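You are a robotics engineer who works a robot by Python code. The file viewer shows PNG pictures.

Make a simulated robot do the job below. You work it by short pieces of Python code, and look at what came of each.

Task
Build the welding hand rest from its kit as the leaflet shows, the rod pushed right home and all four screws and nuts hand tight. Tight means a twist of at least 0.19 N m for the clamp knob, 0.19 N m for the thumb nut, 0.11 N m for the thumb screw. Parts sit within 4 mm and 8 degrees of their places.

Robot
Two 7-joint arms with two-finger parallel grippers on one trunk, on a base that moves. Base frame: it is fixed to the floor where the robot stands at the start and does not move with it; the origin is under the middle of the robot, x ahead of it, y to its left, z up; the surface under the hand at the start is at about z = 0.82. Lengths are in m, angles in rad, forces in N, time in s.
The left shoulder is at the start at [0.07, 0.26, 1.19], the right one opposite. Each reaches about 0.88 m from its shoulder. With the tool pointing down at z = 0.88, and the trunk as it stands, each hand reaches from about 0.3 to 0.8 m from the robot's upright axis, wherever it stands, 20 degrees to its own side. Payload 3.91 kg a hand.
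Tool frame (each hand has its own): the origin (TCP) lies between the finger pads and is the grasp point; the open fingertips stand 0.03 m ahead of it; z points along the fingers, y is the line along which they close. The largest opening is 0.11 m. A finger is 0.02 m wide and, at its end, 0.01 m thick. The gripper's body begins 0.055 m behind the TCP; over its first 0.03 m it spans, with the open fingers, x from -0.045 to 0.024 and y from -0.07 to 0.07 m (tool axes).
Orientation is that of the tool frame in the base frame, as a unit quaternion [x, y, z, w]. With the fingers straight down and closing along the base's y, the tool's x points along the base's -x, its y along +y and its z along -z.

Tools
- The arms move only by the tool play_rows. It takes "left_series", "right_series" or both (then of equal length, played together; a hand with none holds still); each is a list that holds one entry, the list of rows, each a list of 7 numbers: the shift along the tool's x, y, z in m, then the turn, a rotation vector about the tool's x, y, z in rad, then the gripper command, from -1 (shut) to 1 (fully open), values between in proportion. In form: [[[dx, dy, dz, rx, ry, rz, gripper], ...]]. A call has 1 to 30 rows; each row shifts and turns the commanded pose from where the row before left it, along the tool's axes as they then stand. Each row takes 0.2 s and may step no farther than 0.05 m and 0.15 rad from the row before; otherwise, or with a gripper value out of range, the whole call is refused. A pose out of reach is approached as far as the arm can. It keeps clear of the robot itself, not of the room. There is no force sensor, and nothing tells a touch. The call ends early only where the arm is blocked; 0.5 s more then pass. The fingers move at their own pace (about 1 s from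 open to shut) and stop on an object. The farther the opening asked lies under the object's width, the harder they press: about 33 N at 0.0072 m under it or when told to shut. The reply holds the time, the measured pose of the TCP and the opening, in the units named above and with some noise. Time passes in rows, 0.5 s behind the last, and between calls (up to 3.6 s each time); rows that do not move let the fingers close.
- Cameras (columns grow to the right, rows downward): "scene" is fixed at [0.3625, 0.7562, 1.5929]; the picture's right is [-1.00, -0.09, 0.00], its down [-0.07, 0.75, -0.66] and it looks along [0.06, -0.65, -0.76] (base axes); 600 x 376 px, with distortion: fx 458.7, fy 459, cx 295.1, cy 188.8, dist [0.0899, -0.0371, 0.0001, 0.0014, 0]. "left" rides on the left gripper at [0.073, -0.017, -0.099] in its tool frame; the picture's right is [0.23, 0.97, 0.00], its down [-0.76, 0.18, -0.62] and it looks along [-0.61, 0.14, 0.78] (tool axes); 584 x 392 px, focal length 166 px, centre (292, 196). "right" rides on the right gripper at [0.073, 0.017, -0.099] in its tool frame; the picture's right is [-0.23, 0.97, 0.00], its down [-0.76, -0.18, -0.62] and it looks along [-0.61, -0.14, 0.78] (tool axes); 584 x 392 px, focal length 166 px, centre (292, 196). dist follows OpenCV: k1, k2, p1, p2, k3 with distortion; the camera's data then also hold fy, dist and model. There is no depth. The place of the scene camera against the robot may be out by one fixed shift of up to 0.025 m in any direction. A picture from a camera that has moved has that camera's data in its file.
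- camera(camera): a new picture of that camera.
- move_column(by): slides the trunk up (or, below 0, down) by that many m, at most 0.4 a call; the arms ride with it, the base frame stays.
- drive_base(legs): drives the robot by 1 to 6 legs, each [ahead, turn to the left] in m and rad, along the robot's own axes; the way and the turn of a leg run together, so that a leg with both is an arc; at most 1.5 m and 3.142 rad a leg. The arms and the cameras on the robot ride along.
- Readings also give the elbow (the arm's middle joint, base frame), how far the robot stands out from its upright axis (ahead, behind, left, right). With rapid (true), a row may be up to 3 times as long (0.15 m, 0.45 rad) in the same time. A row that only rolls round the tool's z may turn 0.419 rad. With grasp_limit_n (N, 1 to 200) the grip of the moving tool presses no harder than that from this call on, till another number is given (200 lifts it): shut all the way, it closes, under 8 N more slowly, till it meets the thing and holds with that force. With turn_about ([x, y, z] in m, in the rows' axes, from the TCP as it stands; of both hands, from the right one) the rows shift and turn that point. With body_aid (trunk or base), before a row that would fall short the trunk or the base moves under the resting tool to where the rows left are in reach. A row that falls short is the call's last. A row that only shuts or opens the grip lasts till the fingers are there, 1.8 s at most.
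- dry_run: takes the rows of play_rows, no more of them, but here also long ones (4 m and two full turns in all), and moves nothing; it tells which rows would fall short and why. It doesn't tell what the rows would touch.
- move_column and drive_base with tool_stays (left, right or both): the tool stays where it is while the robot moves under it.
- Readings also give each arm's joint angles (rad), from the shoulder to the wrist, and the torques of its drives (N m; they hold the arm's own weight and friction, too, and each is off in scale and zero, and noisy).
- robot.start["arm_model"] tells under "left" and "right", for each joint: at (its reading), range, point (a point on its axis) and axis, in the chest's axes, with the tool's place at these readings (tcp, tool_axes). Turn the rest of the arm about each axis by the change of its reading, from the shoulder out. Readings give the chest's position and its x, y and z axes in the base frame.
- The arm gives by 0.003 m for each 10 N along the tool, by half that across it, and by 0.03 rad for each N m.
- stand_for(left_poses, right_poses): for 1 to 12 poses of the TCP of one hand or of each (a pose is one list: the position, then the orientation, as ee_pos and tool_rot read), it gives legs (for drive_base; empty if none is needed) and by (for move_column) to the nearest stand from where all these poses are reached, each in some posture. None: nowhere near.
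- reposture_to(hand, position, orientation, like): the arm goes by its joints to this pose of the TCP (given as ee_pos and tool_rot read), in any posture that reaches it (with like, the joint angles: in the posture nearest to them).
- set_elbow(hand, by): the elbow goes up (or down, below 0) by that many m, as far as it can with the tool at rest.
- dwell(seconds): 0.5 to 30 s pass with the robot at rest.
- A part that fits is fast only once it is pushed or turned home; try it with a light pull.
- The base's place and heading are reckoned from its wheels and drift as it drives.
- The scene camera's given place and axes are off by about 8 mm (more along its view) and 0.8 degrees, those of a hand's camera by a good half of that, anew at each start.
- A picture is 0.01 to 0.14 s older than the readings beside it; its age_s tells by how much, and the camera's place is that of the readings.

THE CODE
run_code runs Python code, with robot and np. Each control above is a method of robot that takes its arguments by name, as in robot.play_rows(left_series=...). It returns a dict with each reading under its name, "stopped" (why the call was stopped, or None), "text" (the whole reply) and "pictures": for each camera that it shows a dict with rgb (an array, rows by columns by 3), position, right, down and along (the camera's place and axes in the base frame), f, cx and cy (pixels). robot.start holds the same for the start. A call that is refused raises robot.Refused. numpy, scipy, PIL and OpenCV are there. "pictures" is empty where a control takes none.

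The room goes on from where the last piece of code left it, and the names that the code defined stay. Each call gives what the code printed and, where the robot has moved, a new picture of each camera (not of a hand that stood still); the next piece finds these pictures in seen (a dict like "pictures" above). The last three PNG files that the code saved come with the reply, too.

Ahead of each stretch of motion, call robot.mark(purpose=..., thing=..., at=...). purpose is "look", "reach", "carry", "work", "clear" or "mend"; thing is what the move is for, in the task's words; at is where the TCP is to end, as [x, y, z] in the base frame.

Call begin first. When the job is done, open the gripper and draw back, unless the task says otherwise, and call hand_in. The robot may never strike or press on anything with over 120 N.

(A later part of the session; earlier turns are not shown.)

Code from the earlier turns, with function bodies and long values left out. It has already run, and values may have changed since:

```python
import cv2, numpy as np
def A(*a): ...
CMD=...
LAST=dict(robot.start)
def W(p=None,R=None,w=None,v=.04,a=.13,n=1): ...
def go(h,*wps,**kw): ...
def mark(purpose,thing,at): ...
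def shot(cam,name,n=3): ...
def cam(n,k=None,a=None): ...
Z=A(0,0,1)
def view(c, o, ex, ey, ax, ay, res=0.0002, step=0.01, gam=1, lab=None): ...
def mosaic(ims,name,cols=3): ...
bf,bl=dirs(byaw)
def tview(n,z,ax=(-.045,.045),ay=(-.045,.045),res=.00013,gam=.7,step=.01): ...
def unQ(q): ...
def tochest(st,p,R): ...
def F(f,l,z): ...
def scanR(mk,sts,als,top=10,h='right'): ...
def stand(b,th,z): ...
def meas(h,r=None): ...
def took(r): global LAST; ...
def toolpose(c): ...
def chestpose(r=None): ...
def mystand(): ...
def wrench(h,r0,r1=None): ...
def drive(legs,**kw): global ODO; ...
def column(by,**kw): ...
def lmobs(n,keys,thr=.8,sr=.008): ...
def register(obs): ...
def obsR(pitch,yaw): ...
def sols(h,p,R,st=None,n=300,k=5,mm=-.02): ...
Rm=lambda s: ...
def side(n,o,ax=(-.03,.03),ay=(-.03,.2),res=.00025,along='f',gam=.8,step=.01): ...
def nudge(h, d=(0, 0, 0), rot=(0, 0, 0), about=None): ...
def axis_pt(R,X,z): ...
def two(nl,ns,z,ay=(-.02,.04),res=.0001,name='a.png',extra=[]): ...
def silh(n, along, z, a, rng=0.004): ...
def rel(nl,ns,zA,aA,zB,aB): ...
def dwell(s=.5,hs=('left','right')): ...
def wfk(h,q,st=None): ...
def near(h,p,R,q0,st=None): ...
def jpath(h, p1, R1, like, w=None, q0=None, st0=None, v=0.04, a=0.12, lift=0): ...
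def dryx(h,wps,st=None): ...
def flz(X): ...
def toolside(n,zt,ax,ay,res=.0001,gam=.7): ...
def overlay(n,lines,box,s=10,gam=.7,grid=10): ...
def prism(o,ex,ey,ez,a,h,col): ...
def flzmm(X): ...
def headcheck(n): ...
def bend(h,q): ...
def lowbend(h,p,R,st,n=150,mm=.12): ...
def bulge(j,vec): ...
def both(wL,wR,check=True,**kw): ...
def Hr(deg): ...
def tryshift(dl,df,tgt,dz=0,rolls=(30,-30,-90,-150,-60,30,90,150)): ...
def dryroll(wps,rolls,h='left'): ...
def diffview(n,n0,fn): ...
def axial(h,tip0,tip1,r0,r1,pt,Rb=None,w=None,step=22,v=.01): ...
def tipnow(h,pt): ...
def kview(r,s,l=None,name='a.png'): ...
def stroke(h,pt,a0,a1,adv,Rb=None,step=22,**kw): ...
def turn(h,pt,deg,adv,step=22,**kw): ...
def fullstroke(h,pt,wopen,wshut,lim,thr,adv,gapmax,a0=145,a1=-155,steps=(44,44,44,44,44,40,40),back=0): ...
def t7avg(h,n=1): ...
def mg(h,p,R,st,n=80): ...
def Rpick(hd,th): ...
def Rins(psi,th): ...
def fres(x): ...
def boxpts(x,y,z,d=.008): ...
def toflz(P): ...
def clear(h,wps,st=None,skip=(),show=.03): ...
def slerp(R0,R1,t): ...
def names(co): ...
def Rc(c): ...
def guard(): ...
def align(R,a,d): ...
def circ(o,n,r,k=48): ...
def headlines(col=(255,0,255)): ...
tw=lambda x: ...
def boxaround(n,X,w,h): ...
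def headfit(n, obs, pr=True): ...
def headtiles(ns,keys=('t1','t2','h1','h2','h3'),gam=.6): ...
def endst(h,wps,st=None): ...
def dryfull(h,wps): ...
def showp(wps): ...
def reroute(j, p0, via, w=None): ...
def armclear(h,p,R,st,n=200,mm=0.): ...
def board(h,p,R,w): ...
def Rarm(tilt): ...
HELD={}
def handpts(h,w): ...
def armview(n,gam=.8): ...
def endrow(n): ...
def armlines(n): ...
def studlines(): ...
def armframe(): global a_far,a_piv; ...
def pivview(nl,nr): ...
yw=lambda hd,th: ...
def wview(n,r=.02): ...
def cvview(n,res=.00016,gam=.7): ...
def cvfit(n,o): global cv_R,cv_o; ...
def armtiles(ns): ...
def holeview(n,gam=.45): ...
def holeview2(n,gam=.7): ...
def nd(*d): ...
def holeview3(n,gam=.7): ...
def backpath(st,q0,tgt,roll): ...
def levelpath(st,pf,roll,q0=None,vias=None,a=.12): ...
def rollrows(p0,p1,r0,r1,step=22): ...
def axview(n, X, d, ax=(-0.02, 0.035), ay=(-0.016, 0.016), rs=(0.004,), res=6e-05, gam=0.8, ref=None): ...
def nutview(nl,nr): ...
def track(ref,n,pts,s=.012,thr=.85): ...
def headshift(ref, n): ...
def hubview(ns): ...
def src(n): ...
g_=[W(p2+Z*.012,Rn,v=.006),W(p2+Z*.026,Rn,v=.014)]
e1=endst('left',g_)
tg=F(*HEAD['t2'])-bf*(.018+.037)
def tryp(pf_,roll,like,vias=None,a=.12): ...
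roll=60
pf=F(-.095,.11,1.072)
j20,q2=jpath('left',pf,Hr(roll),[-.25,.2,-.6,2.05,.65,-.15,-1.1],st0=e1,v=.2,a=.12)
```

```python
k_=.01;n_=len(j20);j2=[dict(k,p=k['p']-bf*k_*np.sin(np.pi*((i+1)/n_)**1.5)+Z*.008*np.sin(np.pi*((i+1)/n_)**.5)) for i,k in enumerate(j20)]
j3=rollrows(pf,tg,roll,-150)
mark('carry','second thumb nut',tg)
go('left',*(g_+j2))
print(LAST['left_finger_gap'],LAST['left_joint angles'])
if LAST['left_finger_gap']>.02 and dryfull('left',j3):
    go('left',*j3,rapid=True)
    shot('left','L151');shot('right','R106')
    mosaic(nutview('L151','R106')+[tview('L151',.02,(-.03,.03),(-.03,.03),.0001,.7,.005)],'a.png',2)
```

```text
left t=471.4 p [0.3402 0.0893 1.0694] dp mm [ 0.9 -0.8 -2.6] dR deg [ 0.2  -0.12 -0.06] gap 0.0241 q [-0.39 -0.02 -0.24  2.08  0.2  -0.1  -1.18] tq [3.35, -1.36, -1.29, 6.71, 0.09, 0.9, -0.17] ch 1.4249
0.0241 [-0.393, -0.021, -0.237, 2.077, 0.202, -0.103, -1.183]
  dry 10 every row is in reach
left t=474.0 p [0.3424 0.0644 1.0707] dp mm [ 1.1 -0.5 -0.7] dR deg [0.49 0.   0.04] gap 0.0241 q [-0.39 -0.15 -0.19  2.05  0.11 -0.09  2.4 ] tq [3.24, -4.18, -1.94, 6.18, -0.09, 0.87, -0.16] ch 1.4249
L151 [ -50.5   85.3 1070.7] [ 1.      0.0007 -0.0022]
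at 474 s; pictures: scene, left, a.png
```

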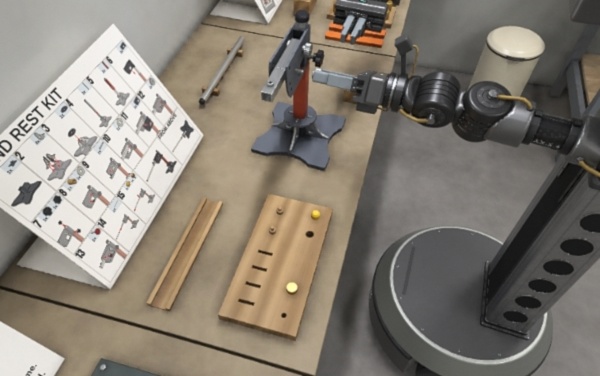

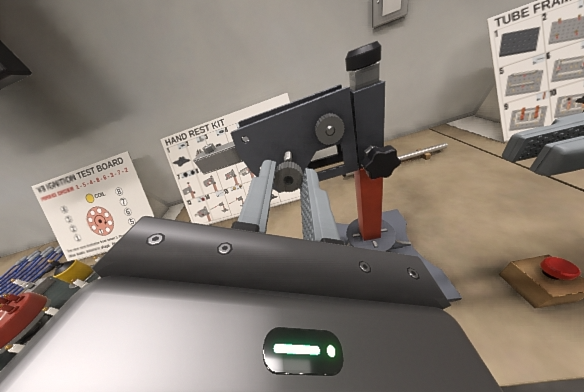

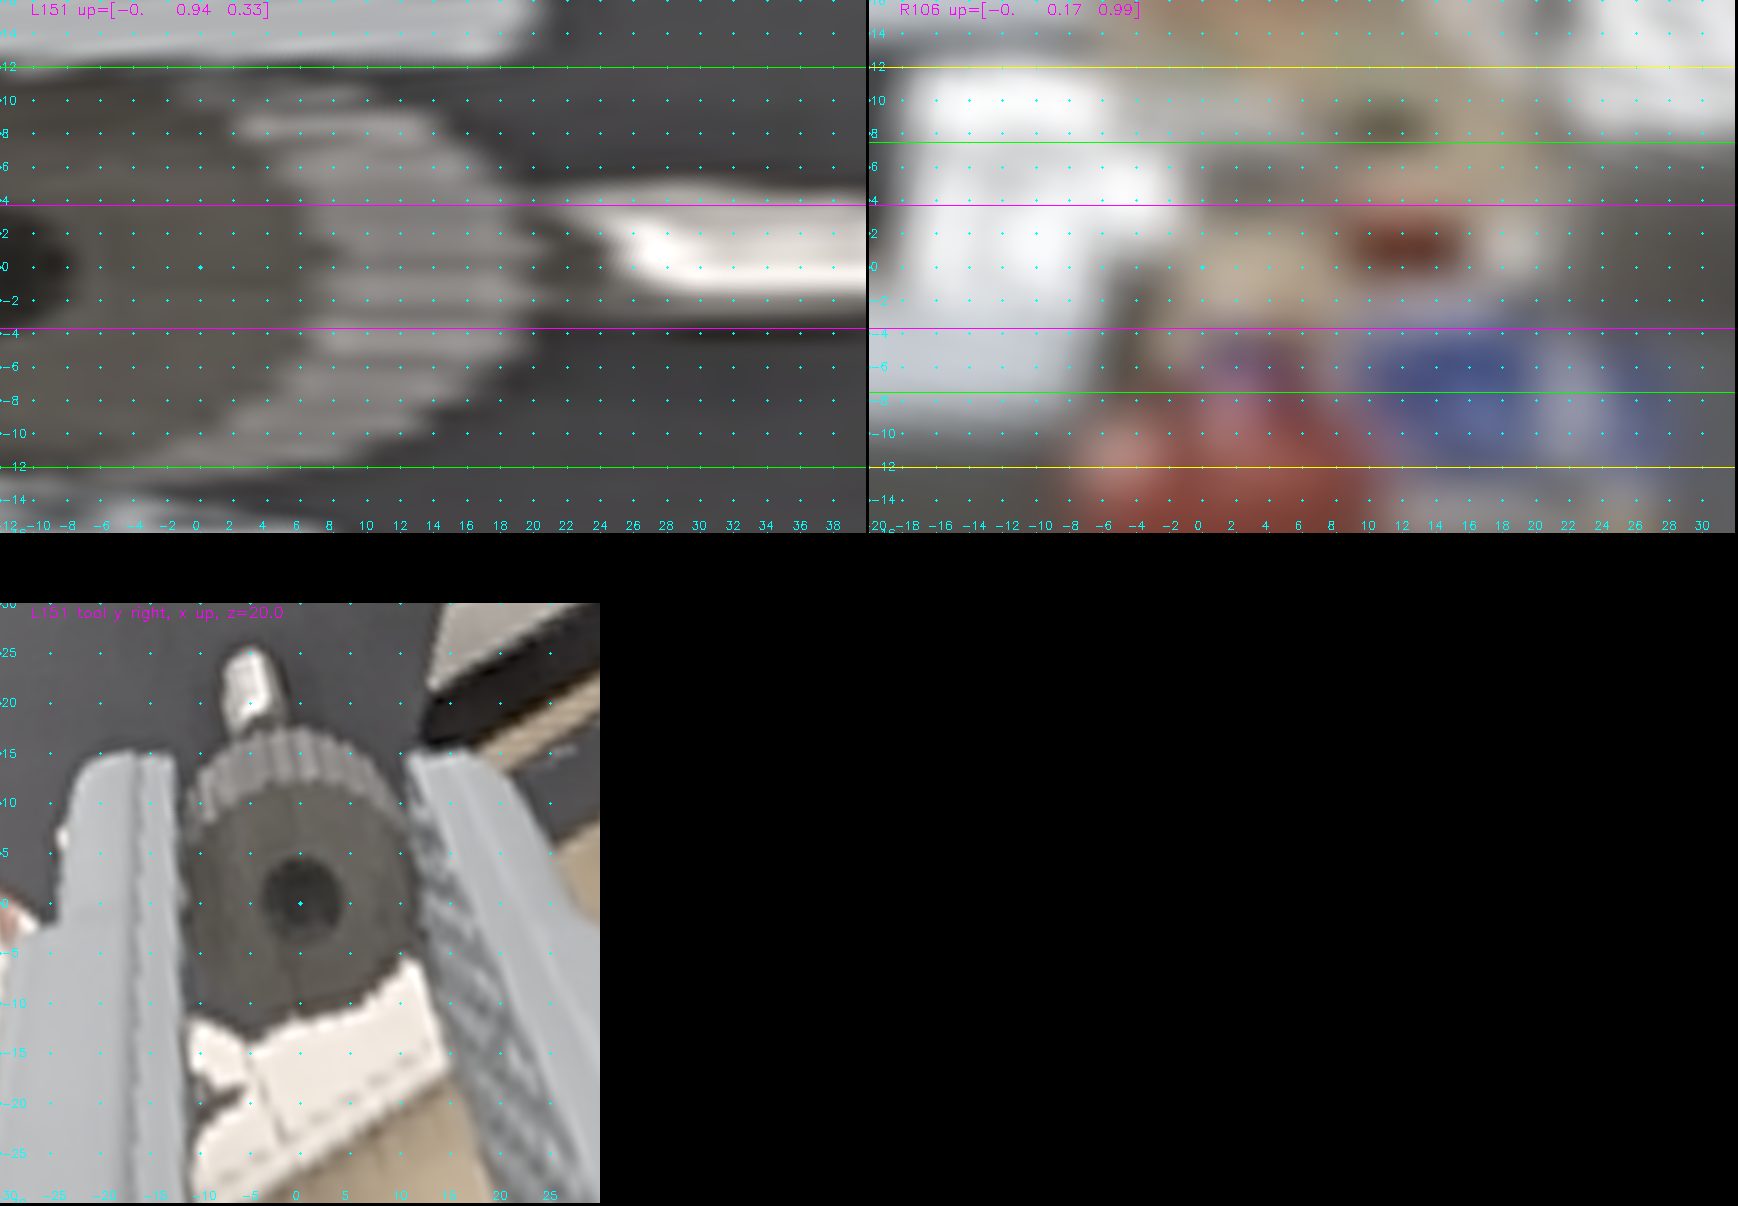

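```python
nt=A(.0002,.0002,.0357)
go('left',nd(14.5,.8,0))
shot('left','L152');shot('right','R107')
mosaic(nutview('L152','R107')+[side('R107',F(-.032,.086,1.0714),(-.04,.05),(-.03,.04),.00012,'l',step=.005)],'a.png',2)
```

```text
left t=475.9 p [0.356  0.0617 1.0704] dp mm [ 0.5 -0.6 -1. ] dR deg [ 0.3  -0.1   0.18] gap 0.0241 q [-0.35 -0.15 -0.18  2.02  0.11 -0.1   2.4 ] tq [4.2, -3.67, -2.23, 6.6, -0.13, 0.86, -0.07] ch 1.4249
L152 [ -36.5   85.8 1071.4] [1.     0.0018 0.0005]
at 476 s; pictures: scene, left, a.png
```

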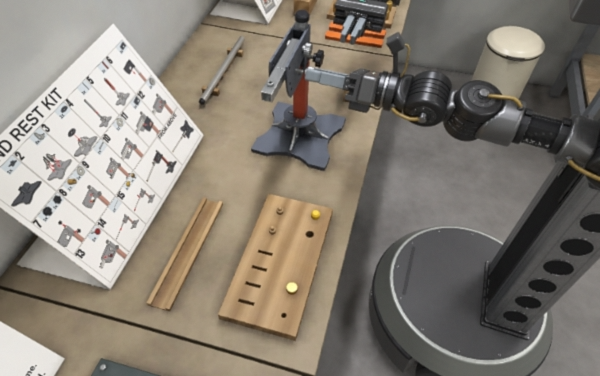

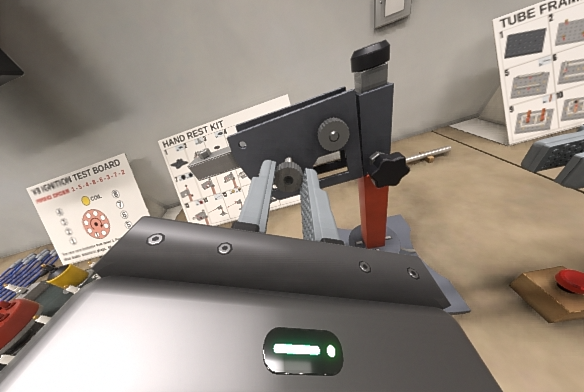

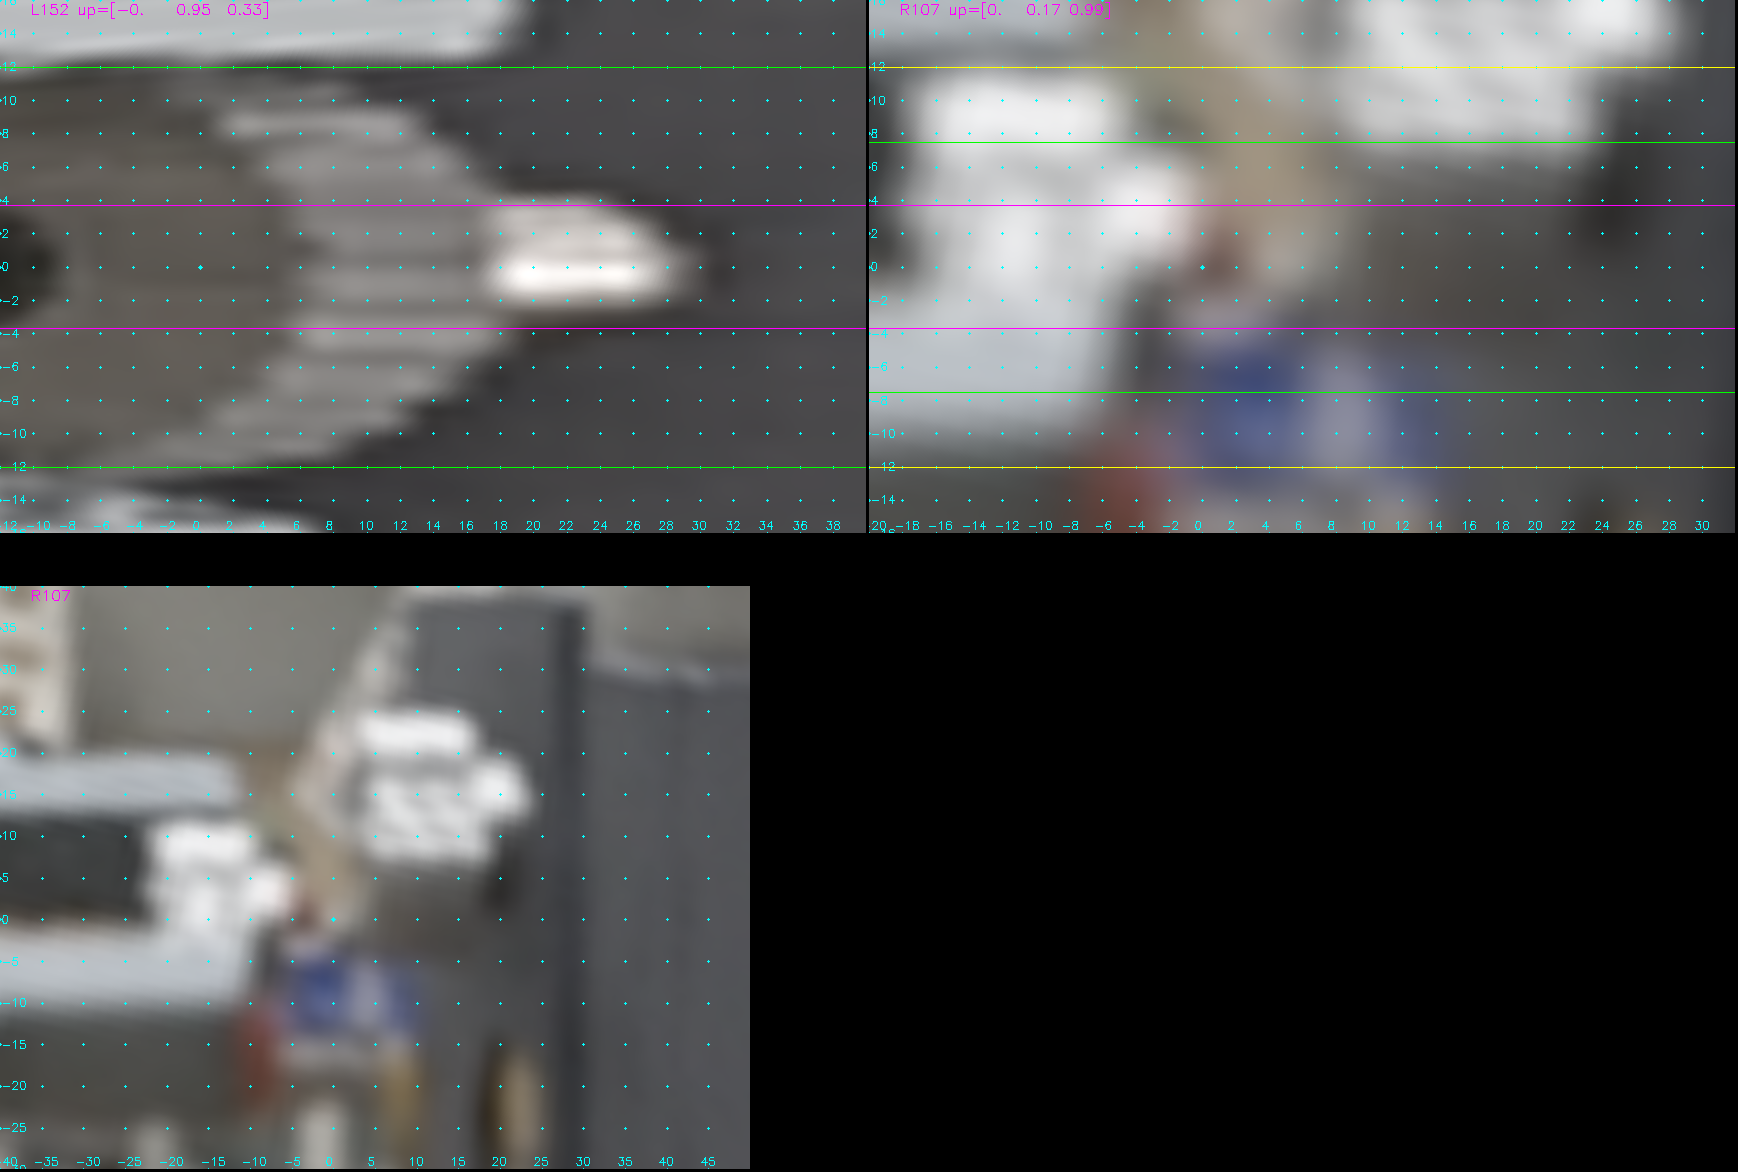

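```python
r0=dict(LAST)
mark('work','second thumb nut',CMD['left']['p']+bf*.015)
go('left',nd(2,.5,-.3));a_=nudge('left',(6.5,0,0));go('left',W(*a_,v=.002))
wrench('left',r0);print(tipnow('left',nt))
shot('left','L153');shot('right','R108')
print(headshift('R107','R108'))
mosaic(nutview('L153','R108'),'a.png',2)
```

```text
left t=476.6 p [0.3573 0.0626 1.0715] dp mm [-0.3  0.3  0.4] dR deg [ 0.22 -0.07  0.1 ] gap 0.0241 q [-0.34 -0.15 -0.18  2.02  0.11 -0.11  2.4 ] tq [3.75, -2.93, -2.49, 6.45, -0.04, 0.88, -0.13] ch 1.4249
left t=477.8 p [0.3635 0.0592 1.0699] dp mm [-0.4 -1.5 -1.2] dR deg [ 0.19 -0.14  0.09] gap 0.0241 q [-0.33 -0.15 -0.17  2.01  0.11 -0.11  2.4 ] tq [4.16, -2.84, -2.13, 6.81, 0.06, 0.8, -0.13] ch 1.4249
applied F(f,l,z) [-0.3  0.9  0.2] M [ 0.06  0.08 -0.11]
[ -28.4   85.6 1070. ]
0.12
L153 [ -27.8   86.3 1071. ] [1.     0.0011 0.0012]
at 478 s; pictures: scene, left, a.png
```

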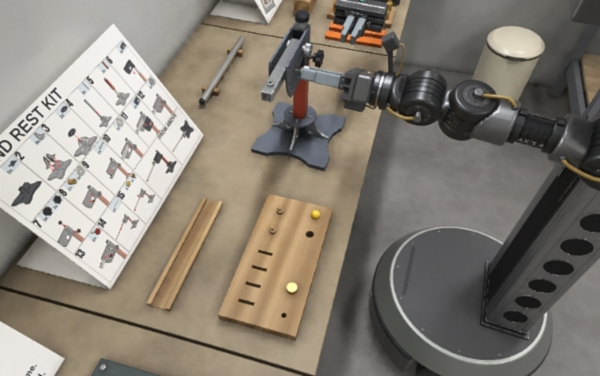

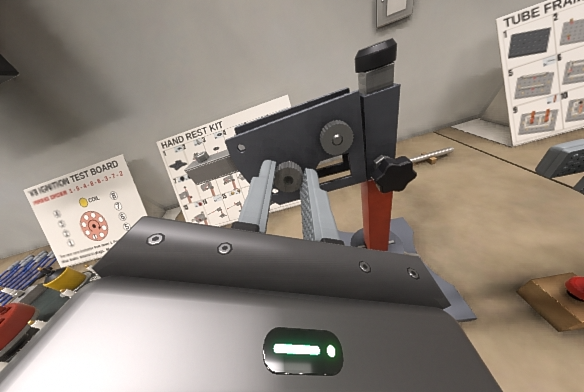

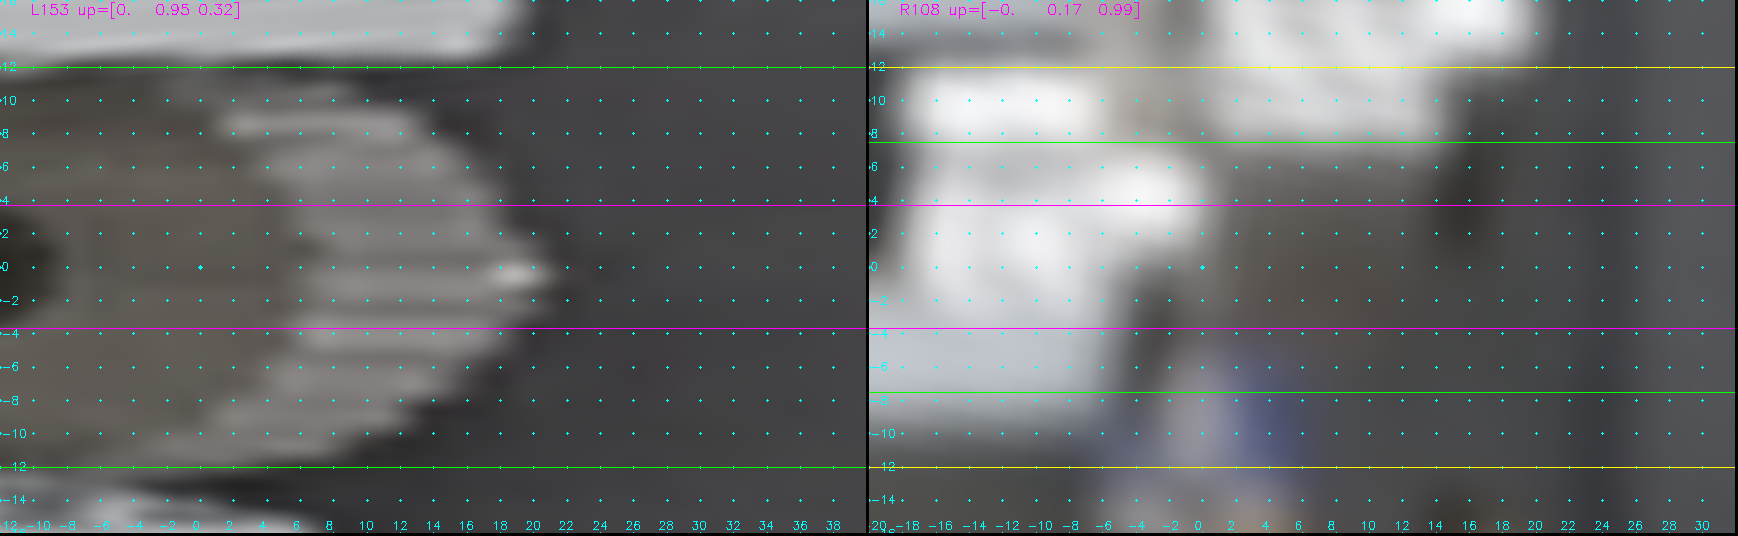

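```python
go('left',nd(7,0,0))
wrench('left',r0);print(tipnow('left',nt))
shot('left','L154');shot('right','R109')
print(headshift('R107','R109'))
mosaic(nutview('L154','R109')+[tview('L154',.02,(-.03,.03),(-.03,.03),.0001,.7,.005)],'a.png',2)
```

```text
left t=479.0 p [0.3715 0.0568 1.0706] dp mm [ 0.8 -2.2 -0.5] dR deg [ 0.39 -0.13 -0.08] gap 0.0241 q [-0.3  -0.15 -0.17  1.99  0.11 -0.12  2.41] tq [5.89, -4.34, -2.57, 6.54, 0.33, 1.2, -0.2] ch 1.4252
applied F(f,l,z) [ 3.9 -0.6  0.3] M [ 0.12 -0.17  0.4 ]
[ -20.1   85.1 1070.7]
1.15
L154 [ -19.9   85.6 1070.5] [ 1.     -0.0017  0.0003]
at 479 s; pictures: scene, left, a.png
```

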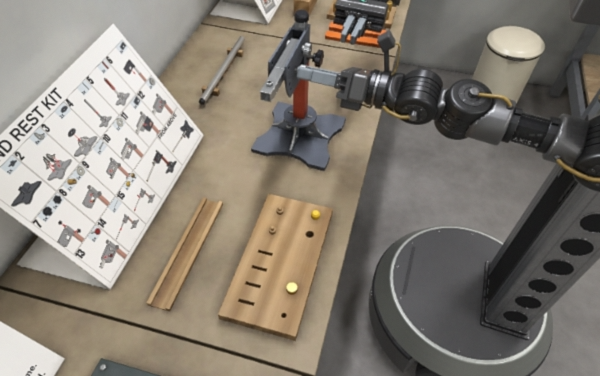

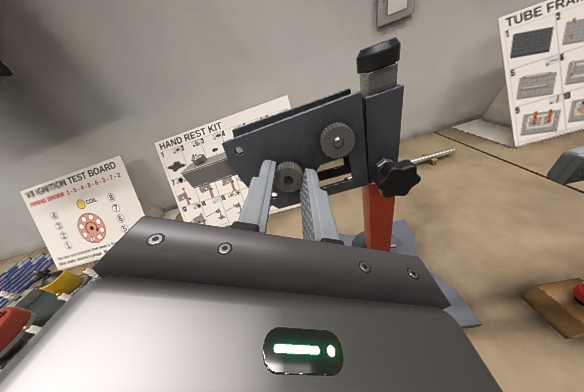

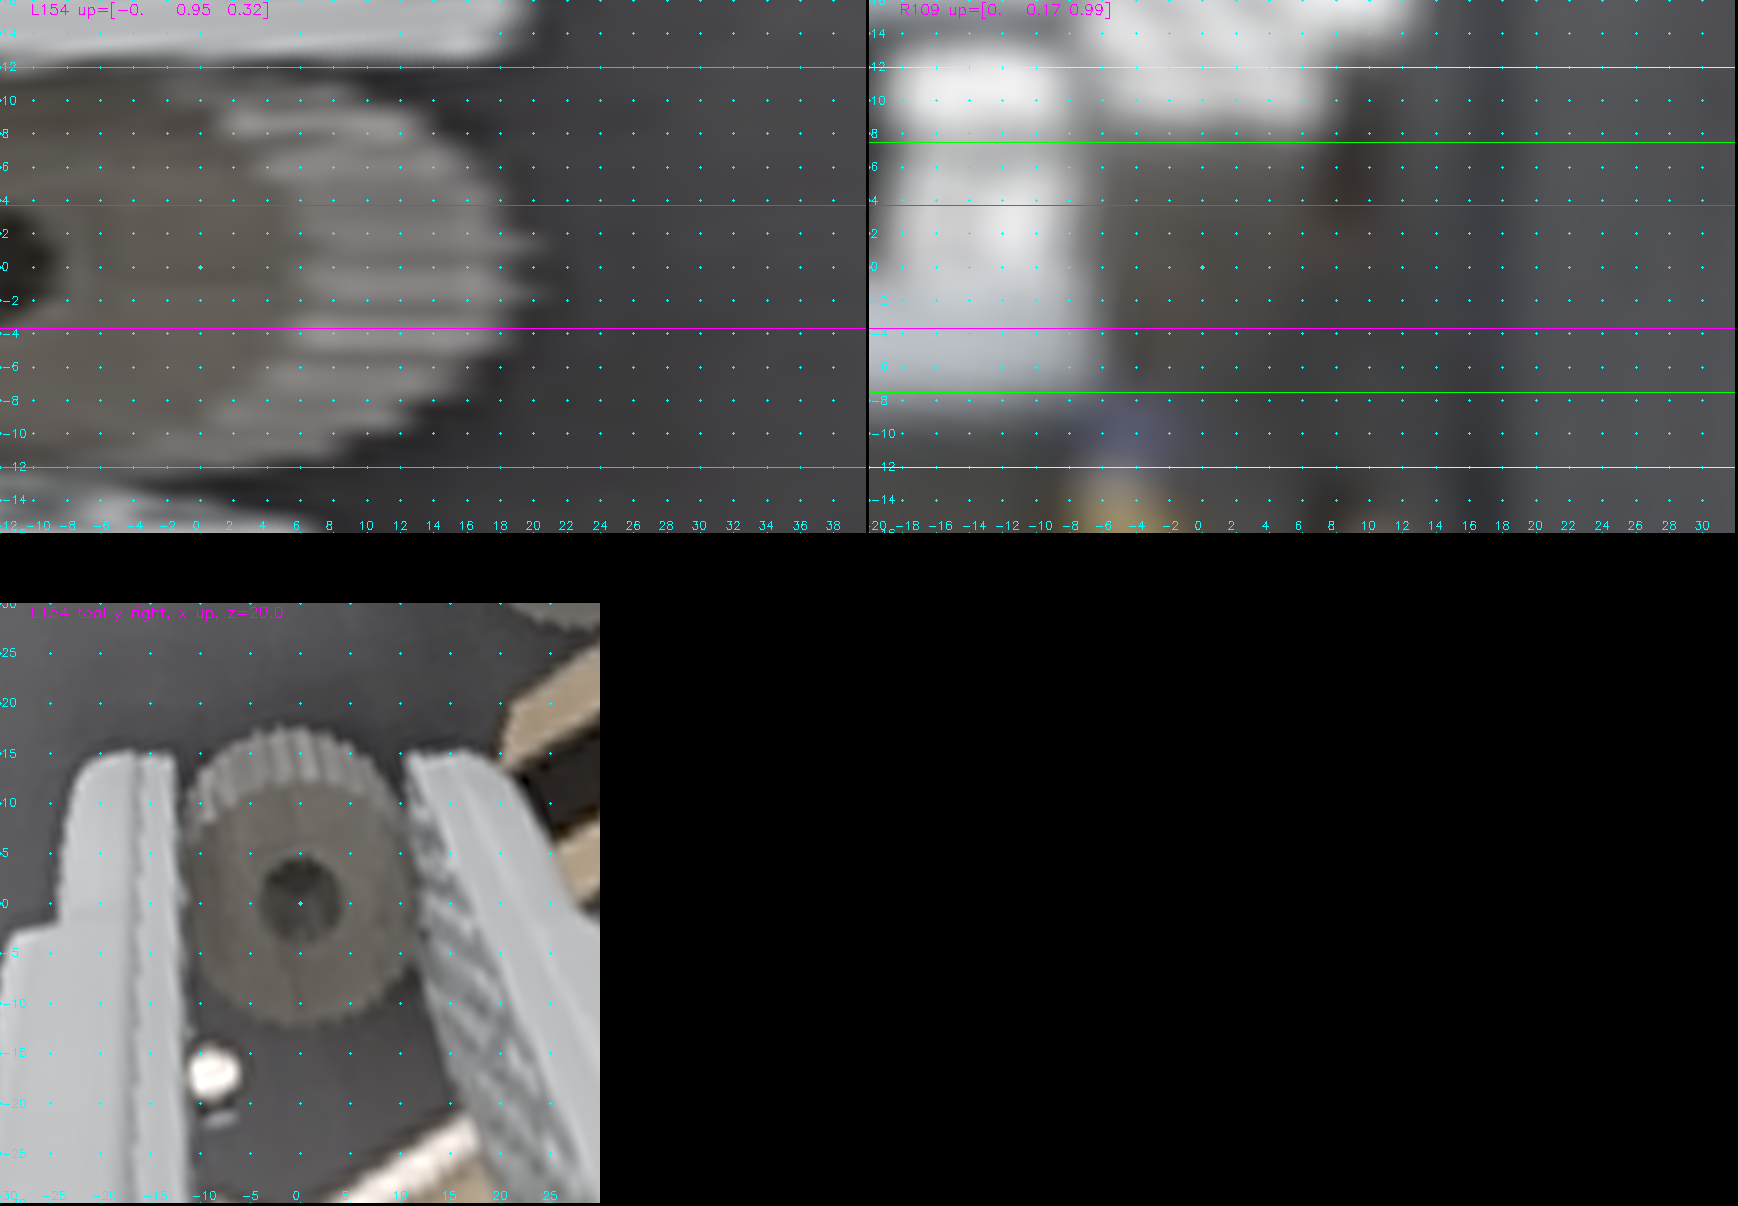

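```python
for d in (88,88,66,53):
    turn('left',nt,d,.001*d/295)
wrench('left',r0)
shot('left','L155');shot('right','R110')
print(headshift('R107','R110'))
mosaic([side(n,F(-.032,.086,1.0714),(-.03,.03),(-.02,.03),.0001,'l',step=.005) for n in ('R109','R110')]+[tview('L155',.02,(-.03,.03),(-.03,.03),.0001,.7,.005)],'a.png',3)
```

```text
turn 88: t7 -0.06 q7 0.93 gap 0.0241 lag -0.22 deg dp [-0.7  0.3 -0.7] tip [ -21.8   87.2 1070.4]
turn 88: t7 -0.22 q7 -0.56 gap 0.0239 lag -0.28 deg dp [-1.2  0.1 -0.5] tip [ -22.    87.  1070.8]
turn 66: t7 -0.21 q7 -1.67 gap 0.0239 lag -0.30 deg dp [-1.   0.1 -0.6] tip [ -21.6   86.9 1070.6]
turn 53: t7 -0.21 q7 -2.56 gap 0.0239 lag -0.25 deg dp [ 1.2 -0.4  1.3] tip [ -19.1   86.4 1072.5]
applied F(f,l,z) [6.6 6.4 1.1] M [ 0.16 -0.26 -0.73]
0.72
at 484 s; pictures: scene, left, a.png
```

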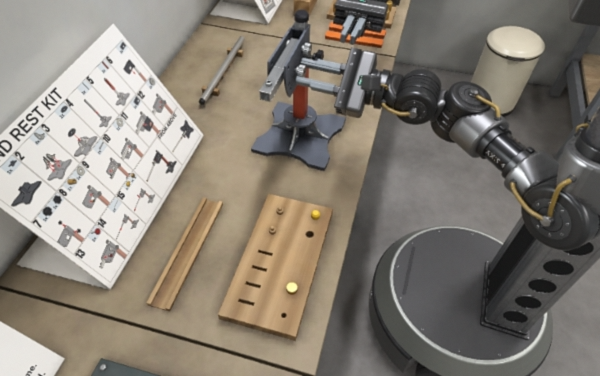

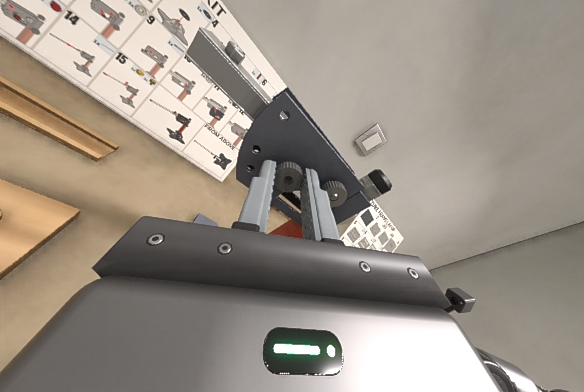

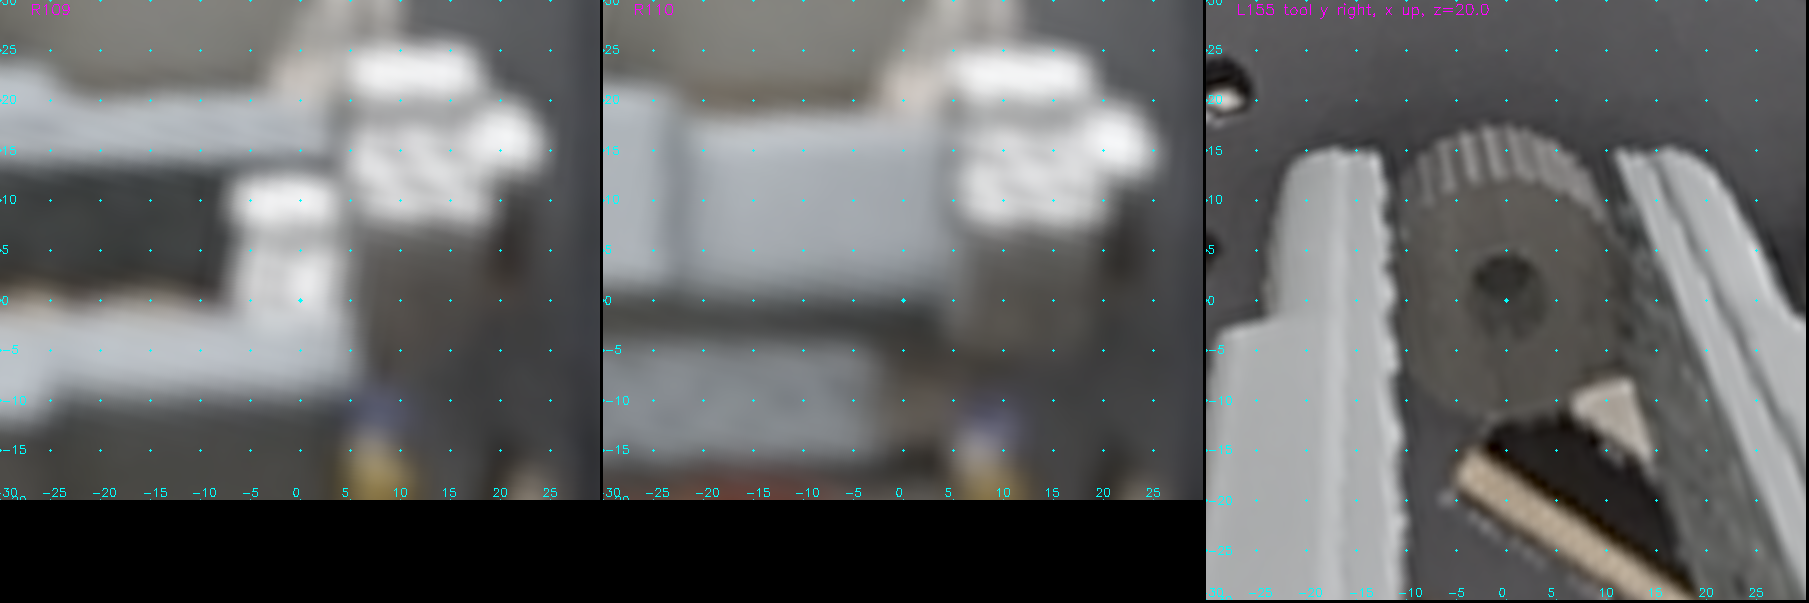

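```python
del HELD['left']
for i in range(2):
    roll,tight=fullstroke('left',nt,.034,.01,24,-.36,.001,.03,a0=145,a1=-155,steps=(88,88,66,58),back=-.0005)
    wrench('left',r0)
    if tight:break
shot('left','L156');shot('right','R111')
print(roll,tight,headshift('R107','R111'))
mosaic([side(n,F(-.032,.086,1.0714),(-.03,.03),(-.02,.03),.0001,'l',step=.005) for n in ('R110','R111')]+[tview('L156',.02,(-.03,.03),(-.03,.03),.0001,.7,.005)],'a.png',3)
```

```text
0.0224 -0.18 [ -19.5   87.  1070.9]
turn 88: t7 -0.21 q7 1.01 gap 0.0222 lag -0.90 deg dp [ 1.3  0.2 -0.4] tip [ -19.3   87.2 1070.8]
turn 88: t7 -0.12 q7 -0.47 gap 0.0222 lag -0.43 deg dp [ 1.1 -0.3 -0.8] tip [ -19.2   86.9 1070.4]
turn 66: t7 -0.14 q7 -1.58 gap 0.0222 lag -0.28 deg dp [ 1.4 -0.5 -0.5] tip [ -18.7   86.6 1070.6]
turn 58: t7 -0.22 q7 -2.56 gap 0.0222 lag -0.26 deg dp [ 0.7 -0.7 -0.8] tip [ -19.2   86.4 1070.3]
applied F(f,l,z) [4.2 7.1 4.3] M [ 0.16 -0.01 -0.71]
0.0235 -0.14 [ -18.3   85.9 1070.6]
turn 88: t7 -0.18 q7 1.01 gap 0.0235 lag -0.50 deg dp [ 2.3 -0.3 -0.4] tip [ -17.7   86.8 1070.6]
turn 88: t7 -0.15 q7 -0.47 gap 0.0235 lag -0.42 deg dp [ 2.4 -0.2 -0.3] tip [ -17.4   86.7 1070.8]
turn 66: t7 -0.15 q7 -1.58 gap 0.0235 lag -0.31 deg dp [ 2.2 -0.1 -0.4] tip [ -17.4   86.6 1070.6]
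turn 58: t7 -0.20 q7 -2.56 gap 0.0234 lag -0.33 deg dp [ 1.9  1.1 -0.8] tip [ -17.5   88.1 1070.3]
applied F(f,l,z) [5.  8.  2.6] M [ 0.15 -0.38 -0.64]
145 False -0.22
at 505 s; pictures: scene, right, a.png
```

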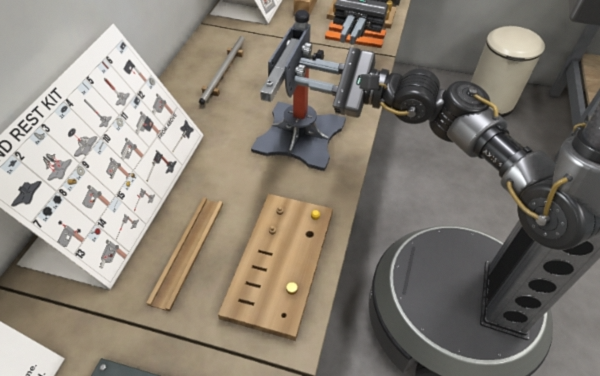

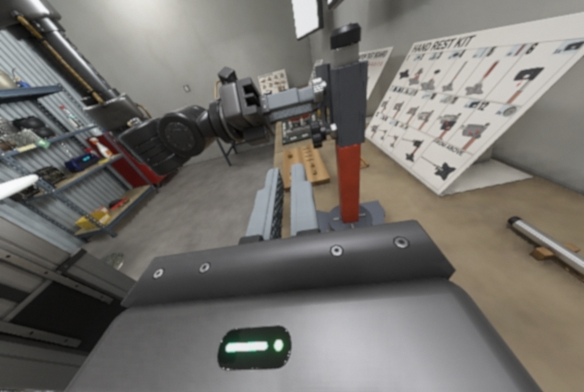

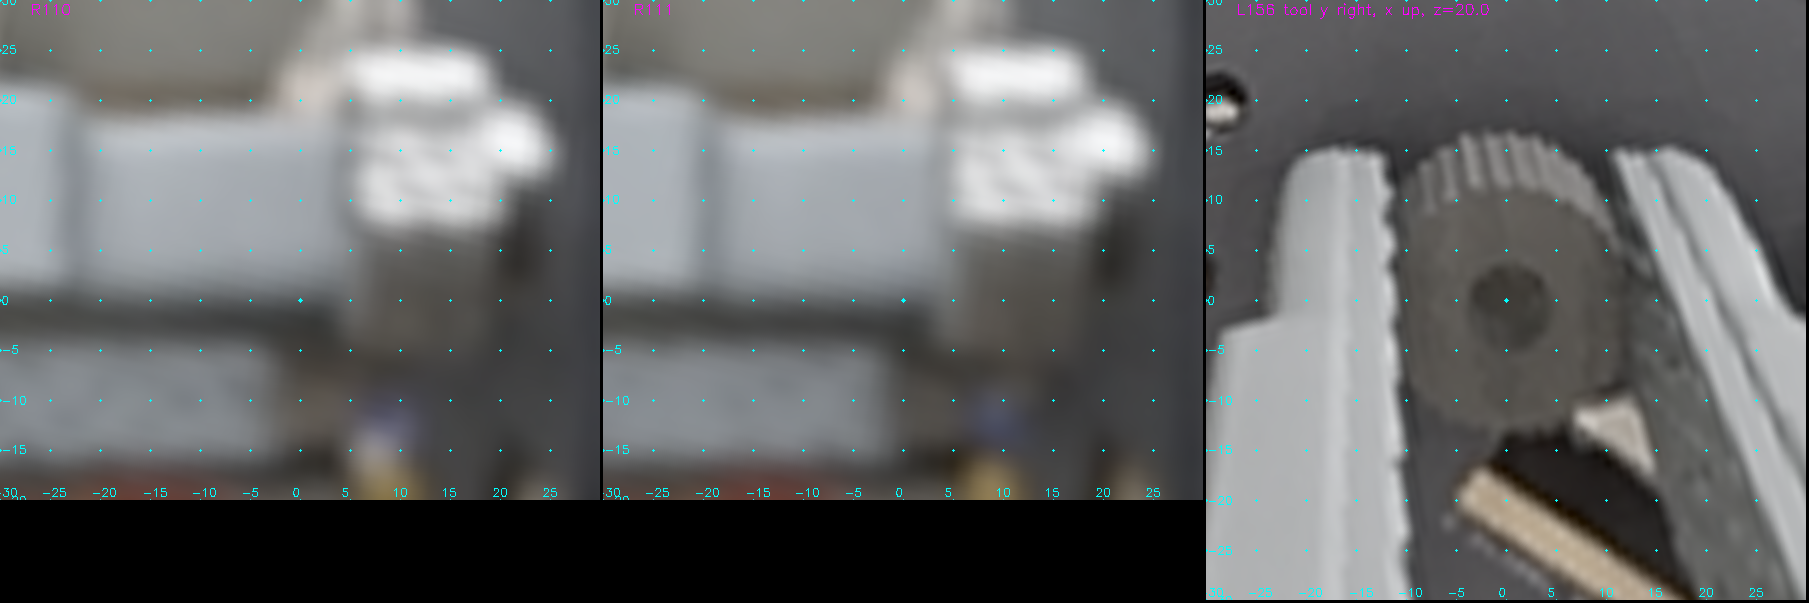

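```python
for i in range(2):
    roll,tight=fullstroke('left',nt,.034,.01,26,-.36,.001,.03,a0=145,a1=-155,back=-.001)
    if tight:break
shot('left','L157');shot('right','R112')
print(roll,tight,headshift('R107','R112'))
mosaic([side(n,F(-.032,.086,1.0714),(-.03,.03),(-.02,.03),.0001,'l',step=.005) for n in ('R111','R112')]+[tview('L157',.02,(-.03,.03),(-.03,.03),.0001,.7,.005)],'a.png',3)
```

```text
0.0239 -0.25 [ -18.1   85.8 1069.8]
turn 44: t7 -0.21 q7 1.76 gap 0.0239 lag -0.05 deg dp [ 2.4 -1.1 -1.3] tip [ -17.9   86.  1069.9]
turn 44: t7 -0.16 q7 1.01 gap 0.0239 lag -0.35 deg dp [ 2.4  0.1 -0.9] tip [ -17.6   87.1 1070.3]
turn 44: t7 -0.20 q7 0.27 gap 0.0236 lag -0.34 deg dp [ 2.7 -0.  -0.6] tip [ -17.2   87.1 1070.7]
turn 44: t7 -0.21 q7 -0.47 gap 0.0236 lag -0.10 deg dp [ 1.7 -1.2 -0.5] tip [ -18.    85.9 1070.7]
turn 44: t7 -0.25 q7 -1.21 gap 0.0236 lag -0.14 deg dp [ 1.9 -1.2 -0.3] tip [ -17.7   85.9 1070.8]
turn 40: t7 -0.12 q7 -1.89 gap 0.0236 lag -0.37 deg dp [ 1.8 -1.7  0.1] tip [ -17.7   85.3 1071.2]
turn 40: t7 -0.15 q7 -2.57 gap 0.0236 lag -0.37 deg dp [ 3.1 -2.   0.6] tip [ -16.3   85.2 1071.5]
0.0223 -0.21 [ -18.7   86.4 1070.2]
turn 44: t7 -0.16 q7 1.76 gap 0.0223 lag -0.40 deg dp [ 2.5 -0.5 -0. ] tip [ -17.7   86.4 1071. ]
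turn 44: t7 -0.16 q7 1.01 gap 0.0223 lag -0.52 deg dp [ 2.6 -0.5 -0.3] tip [ -17.5   86.5 1070.8]
turn 44: t7 -0.10 q7 0.28 gap 0.0223 lag -0.15 deg dp [ 3.4 -0.3 -0.8] tip [ -16.5   86.7 1070.1]
turn 44: t7 -0.14 q7 -0.47 gap 0.0223 lag -0.37 deg dp [ 3.7 -0.8  0.7] tip [ -16.1   86.4 1071.5]
turn 44: t7 -0.26 q7 -1.22 gap 0.0223 lag -0.41 deg dp [ 3.4 -0.6  0.6] tip [ -16.2   86.5 1071.6]
turn 40: t7 -0.41 q7 -1.87 gap 0.0230 lag 0.49 deg dp [2.6 0.7 0.8] tip [ -16.9   87.7 1072. ]
105 True -0.27
at 532 s; pictures: scene, right, left, a.png
```

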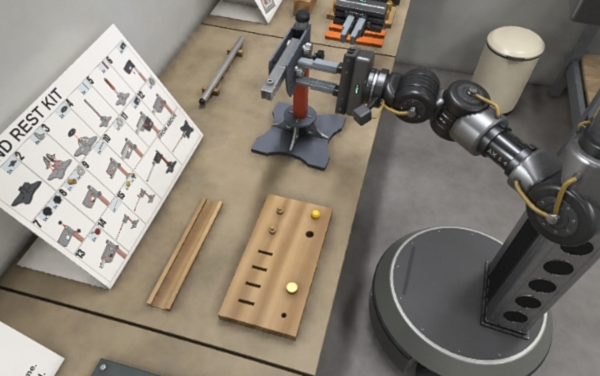

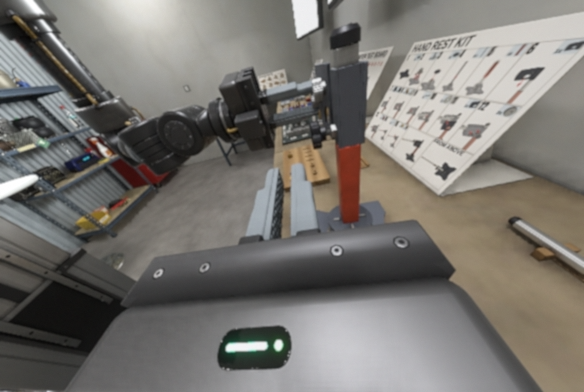

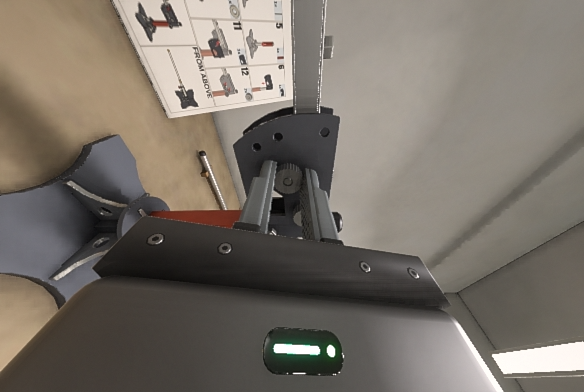

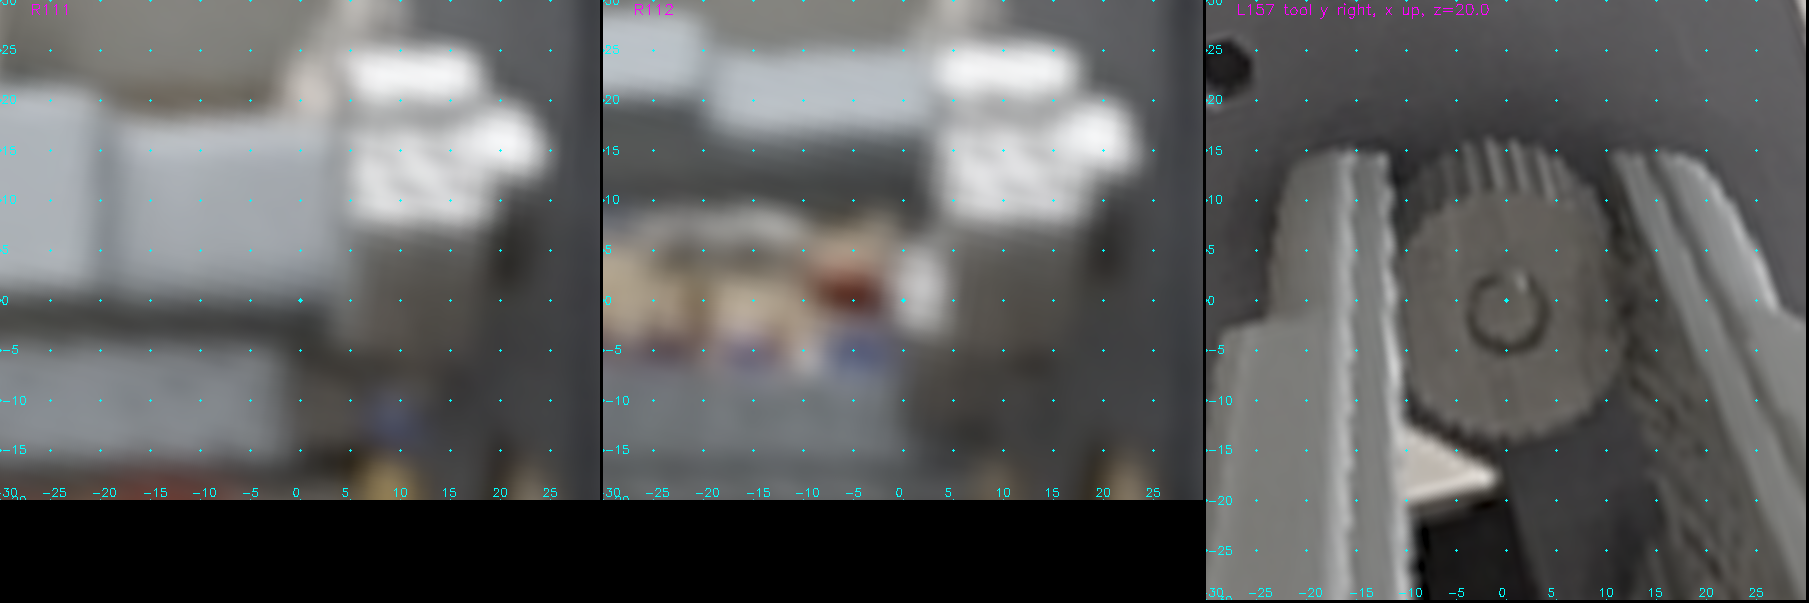

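```python
for d in (10,10):
    t=turn('left',nt,d,0,grasp_limit_n=30);roll+=d
shot('left','L158')
mosaic([tview(n,.02,(-.03,.03),(-.03,.03),.0001,.7,.005) for n in('L157','L158')],'a.png',3)
```

```text
turn 10: t7 -0.40 q7 -2.04 gap 0.0237 lag 0.16 deg dp [1.9 0.1 0.9] tip [ -17.6   87.1 1072.1]
turn 10: t7 -0.23 q7 -2.22 gap 0.0234 lag -0.19 deg dp [1.6 0.1 1.1] tip [ -17.9   87.1 1072.3]
at 533 s; pictures: scene, left, a.png
```

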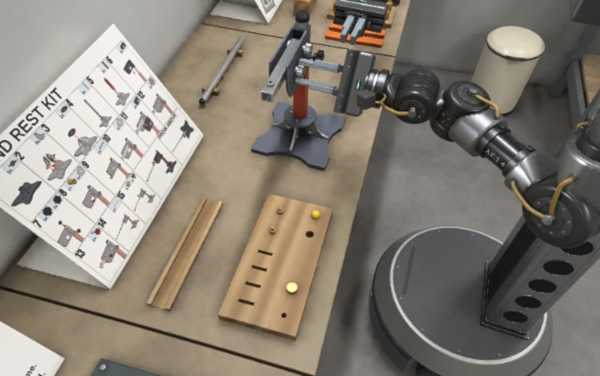

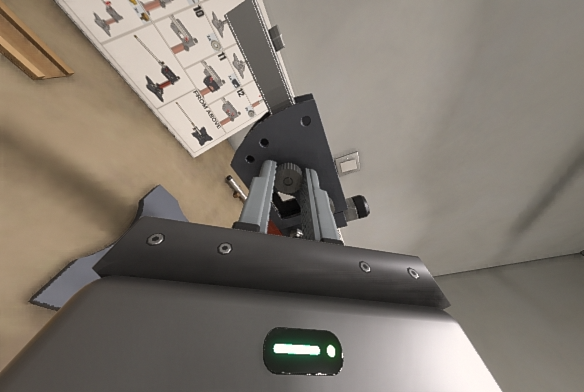

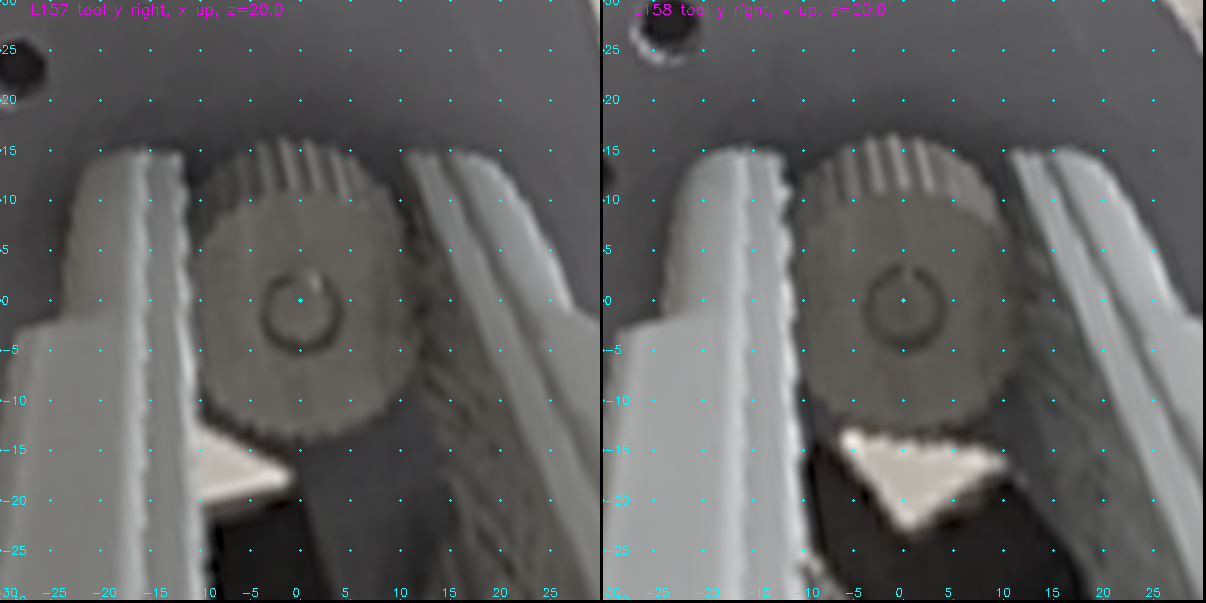

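```python
for d in (9,9):
    t=turn('left',nt,d,0,grasp_limit_n=200);roll+=d
print(roll)
shot('left','L159');shot('right','R113');shot('scene','S51')
c=cam('L159')
ims=[view(n,F(-.0155,.09,1.08),-bl,Z,(-.11,.09),(-.06,.05),.00025,.01,.6) for n in ('L158','L159','L152')]
mosaic(ims+[tview('L159',.02,(-.03,.03),(-.03,.03),.00014,.7,.005)],'a.png',2)
```

```text
turn 9: t7 -0.09 q7 -2.38 gap 0.0226 lag -0.22 deg dp [ 1.7 -0.   1.3] tip [ -17.8   87.  1072.5]
turn 9: t7 -0.54 q7 -2.52 gap 0.0221 lag 0.56 deg dp [ 2.2 -0.8  0.9] tip [ -17.3   86.3 1072.1]
143
at 535 s; pictures: scene, left, a.png
```

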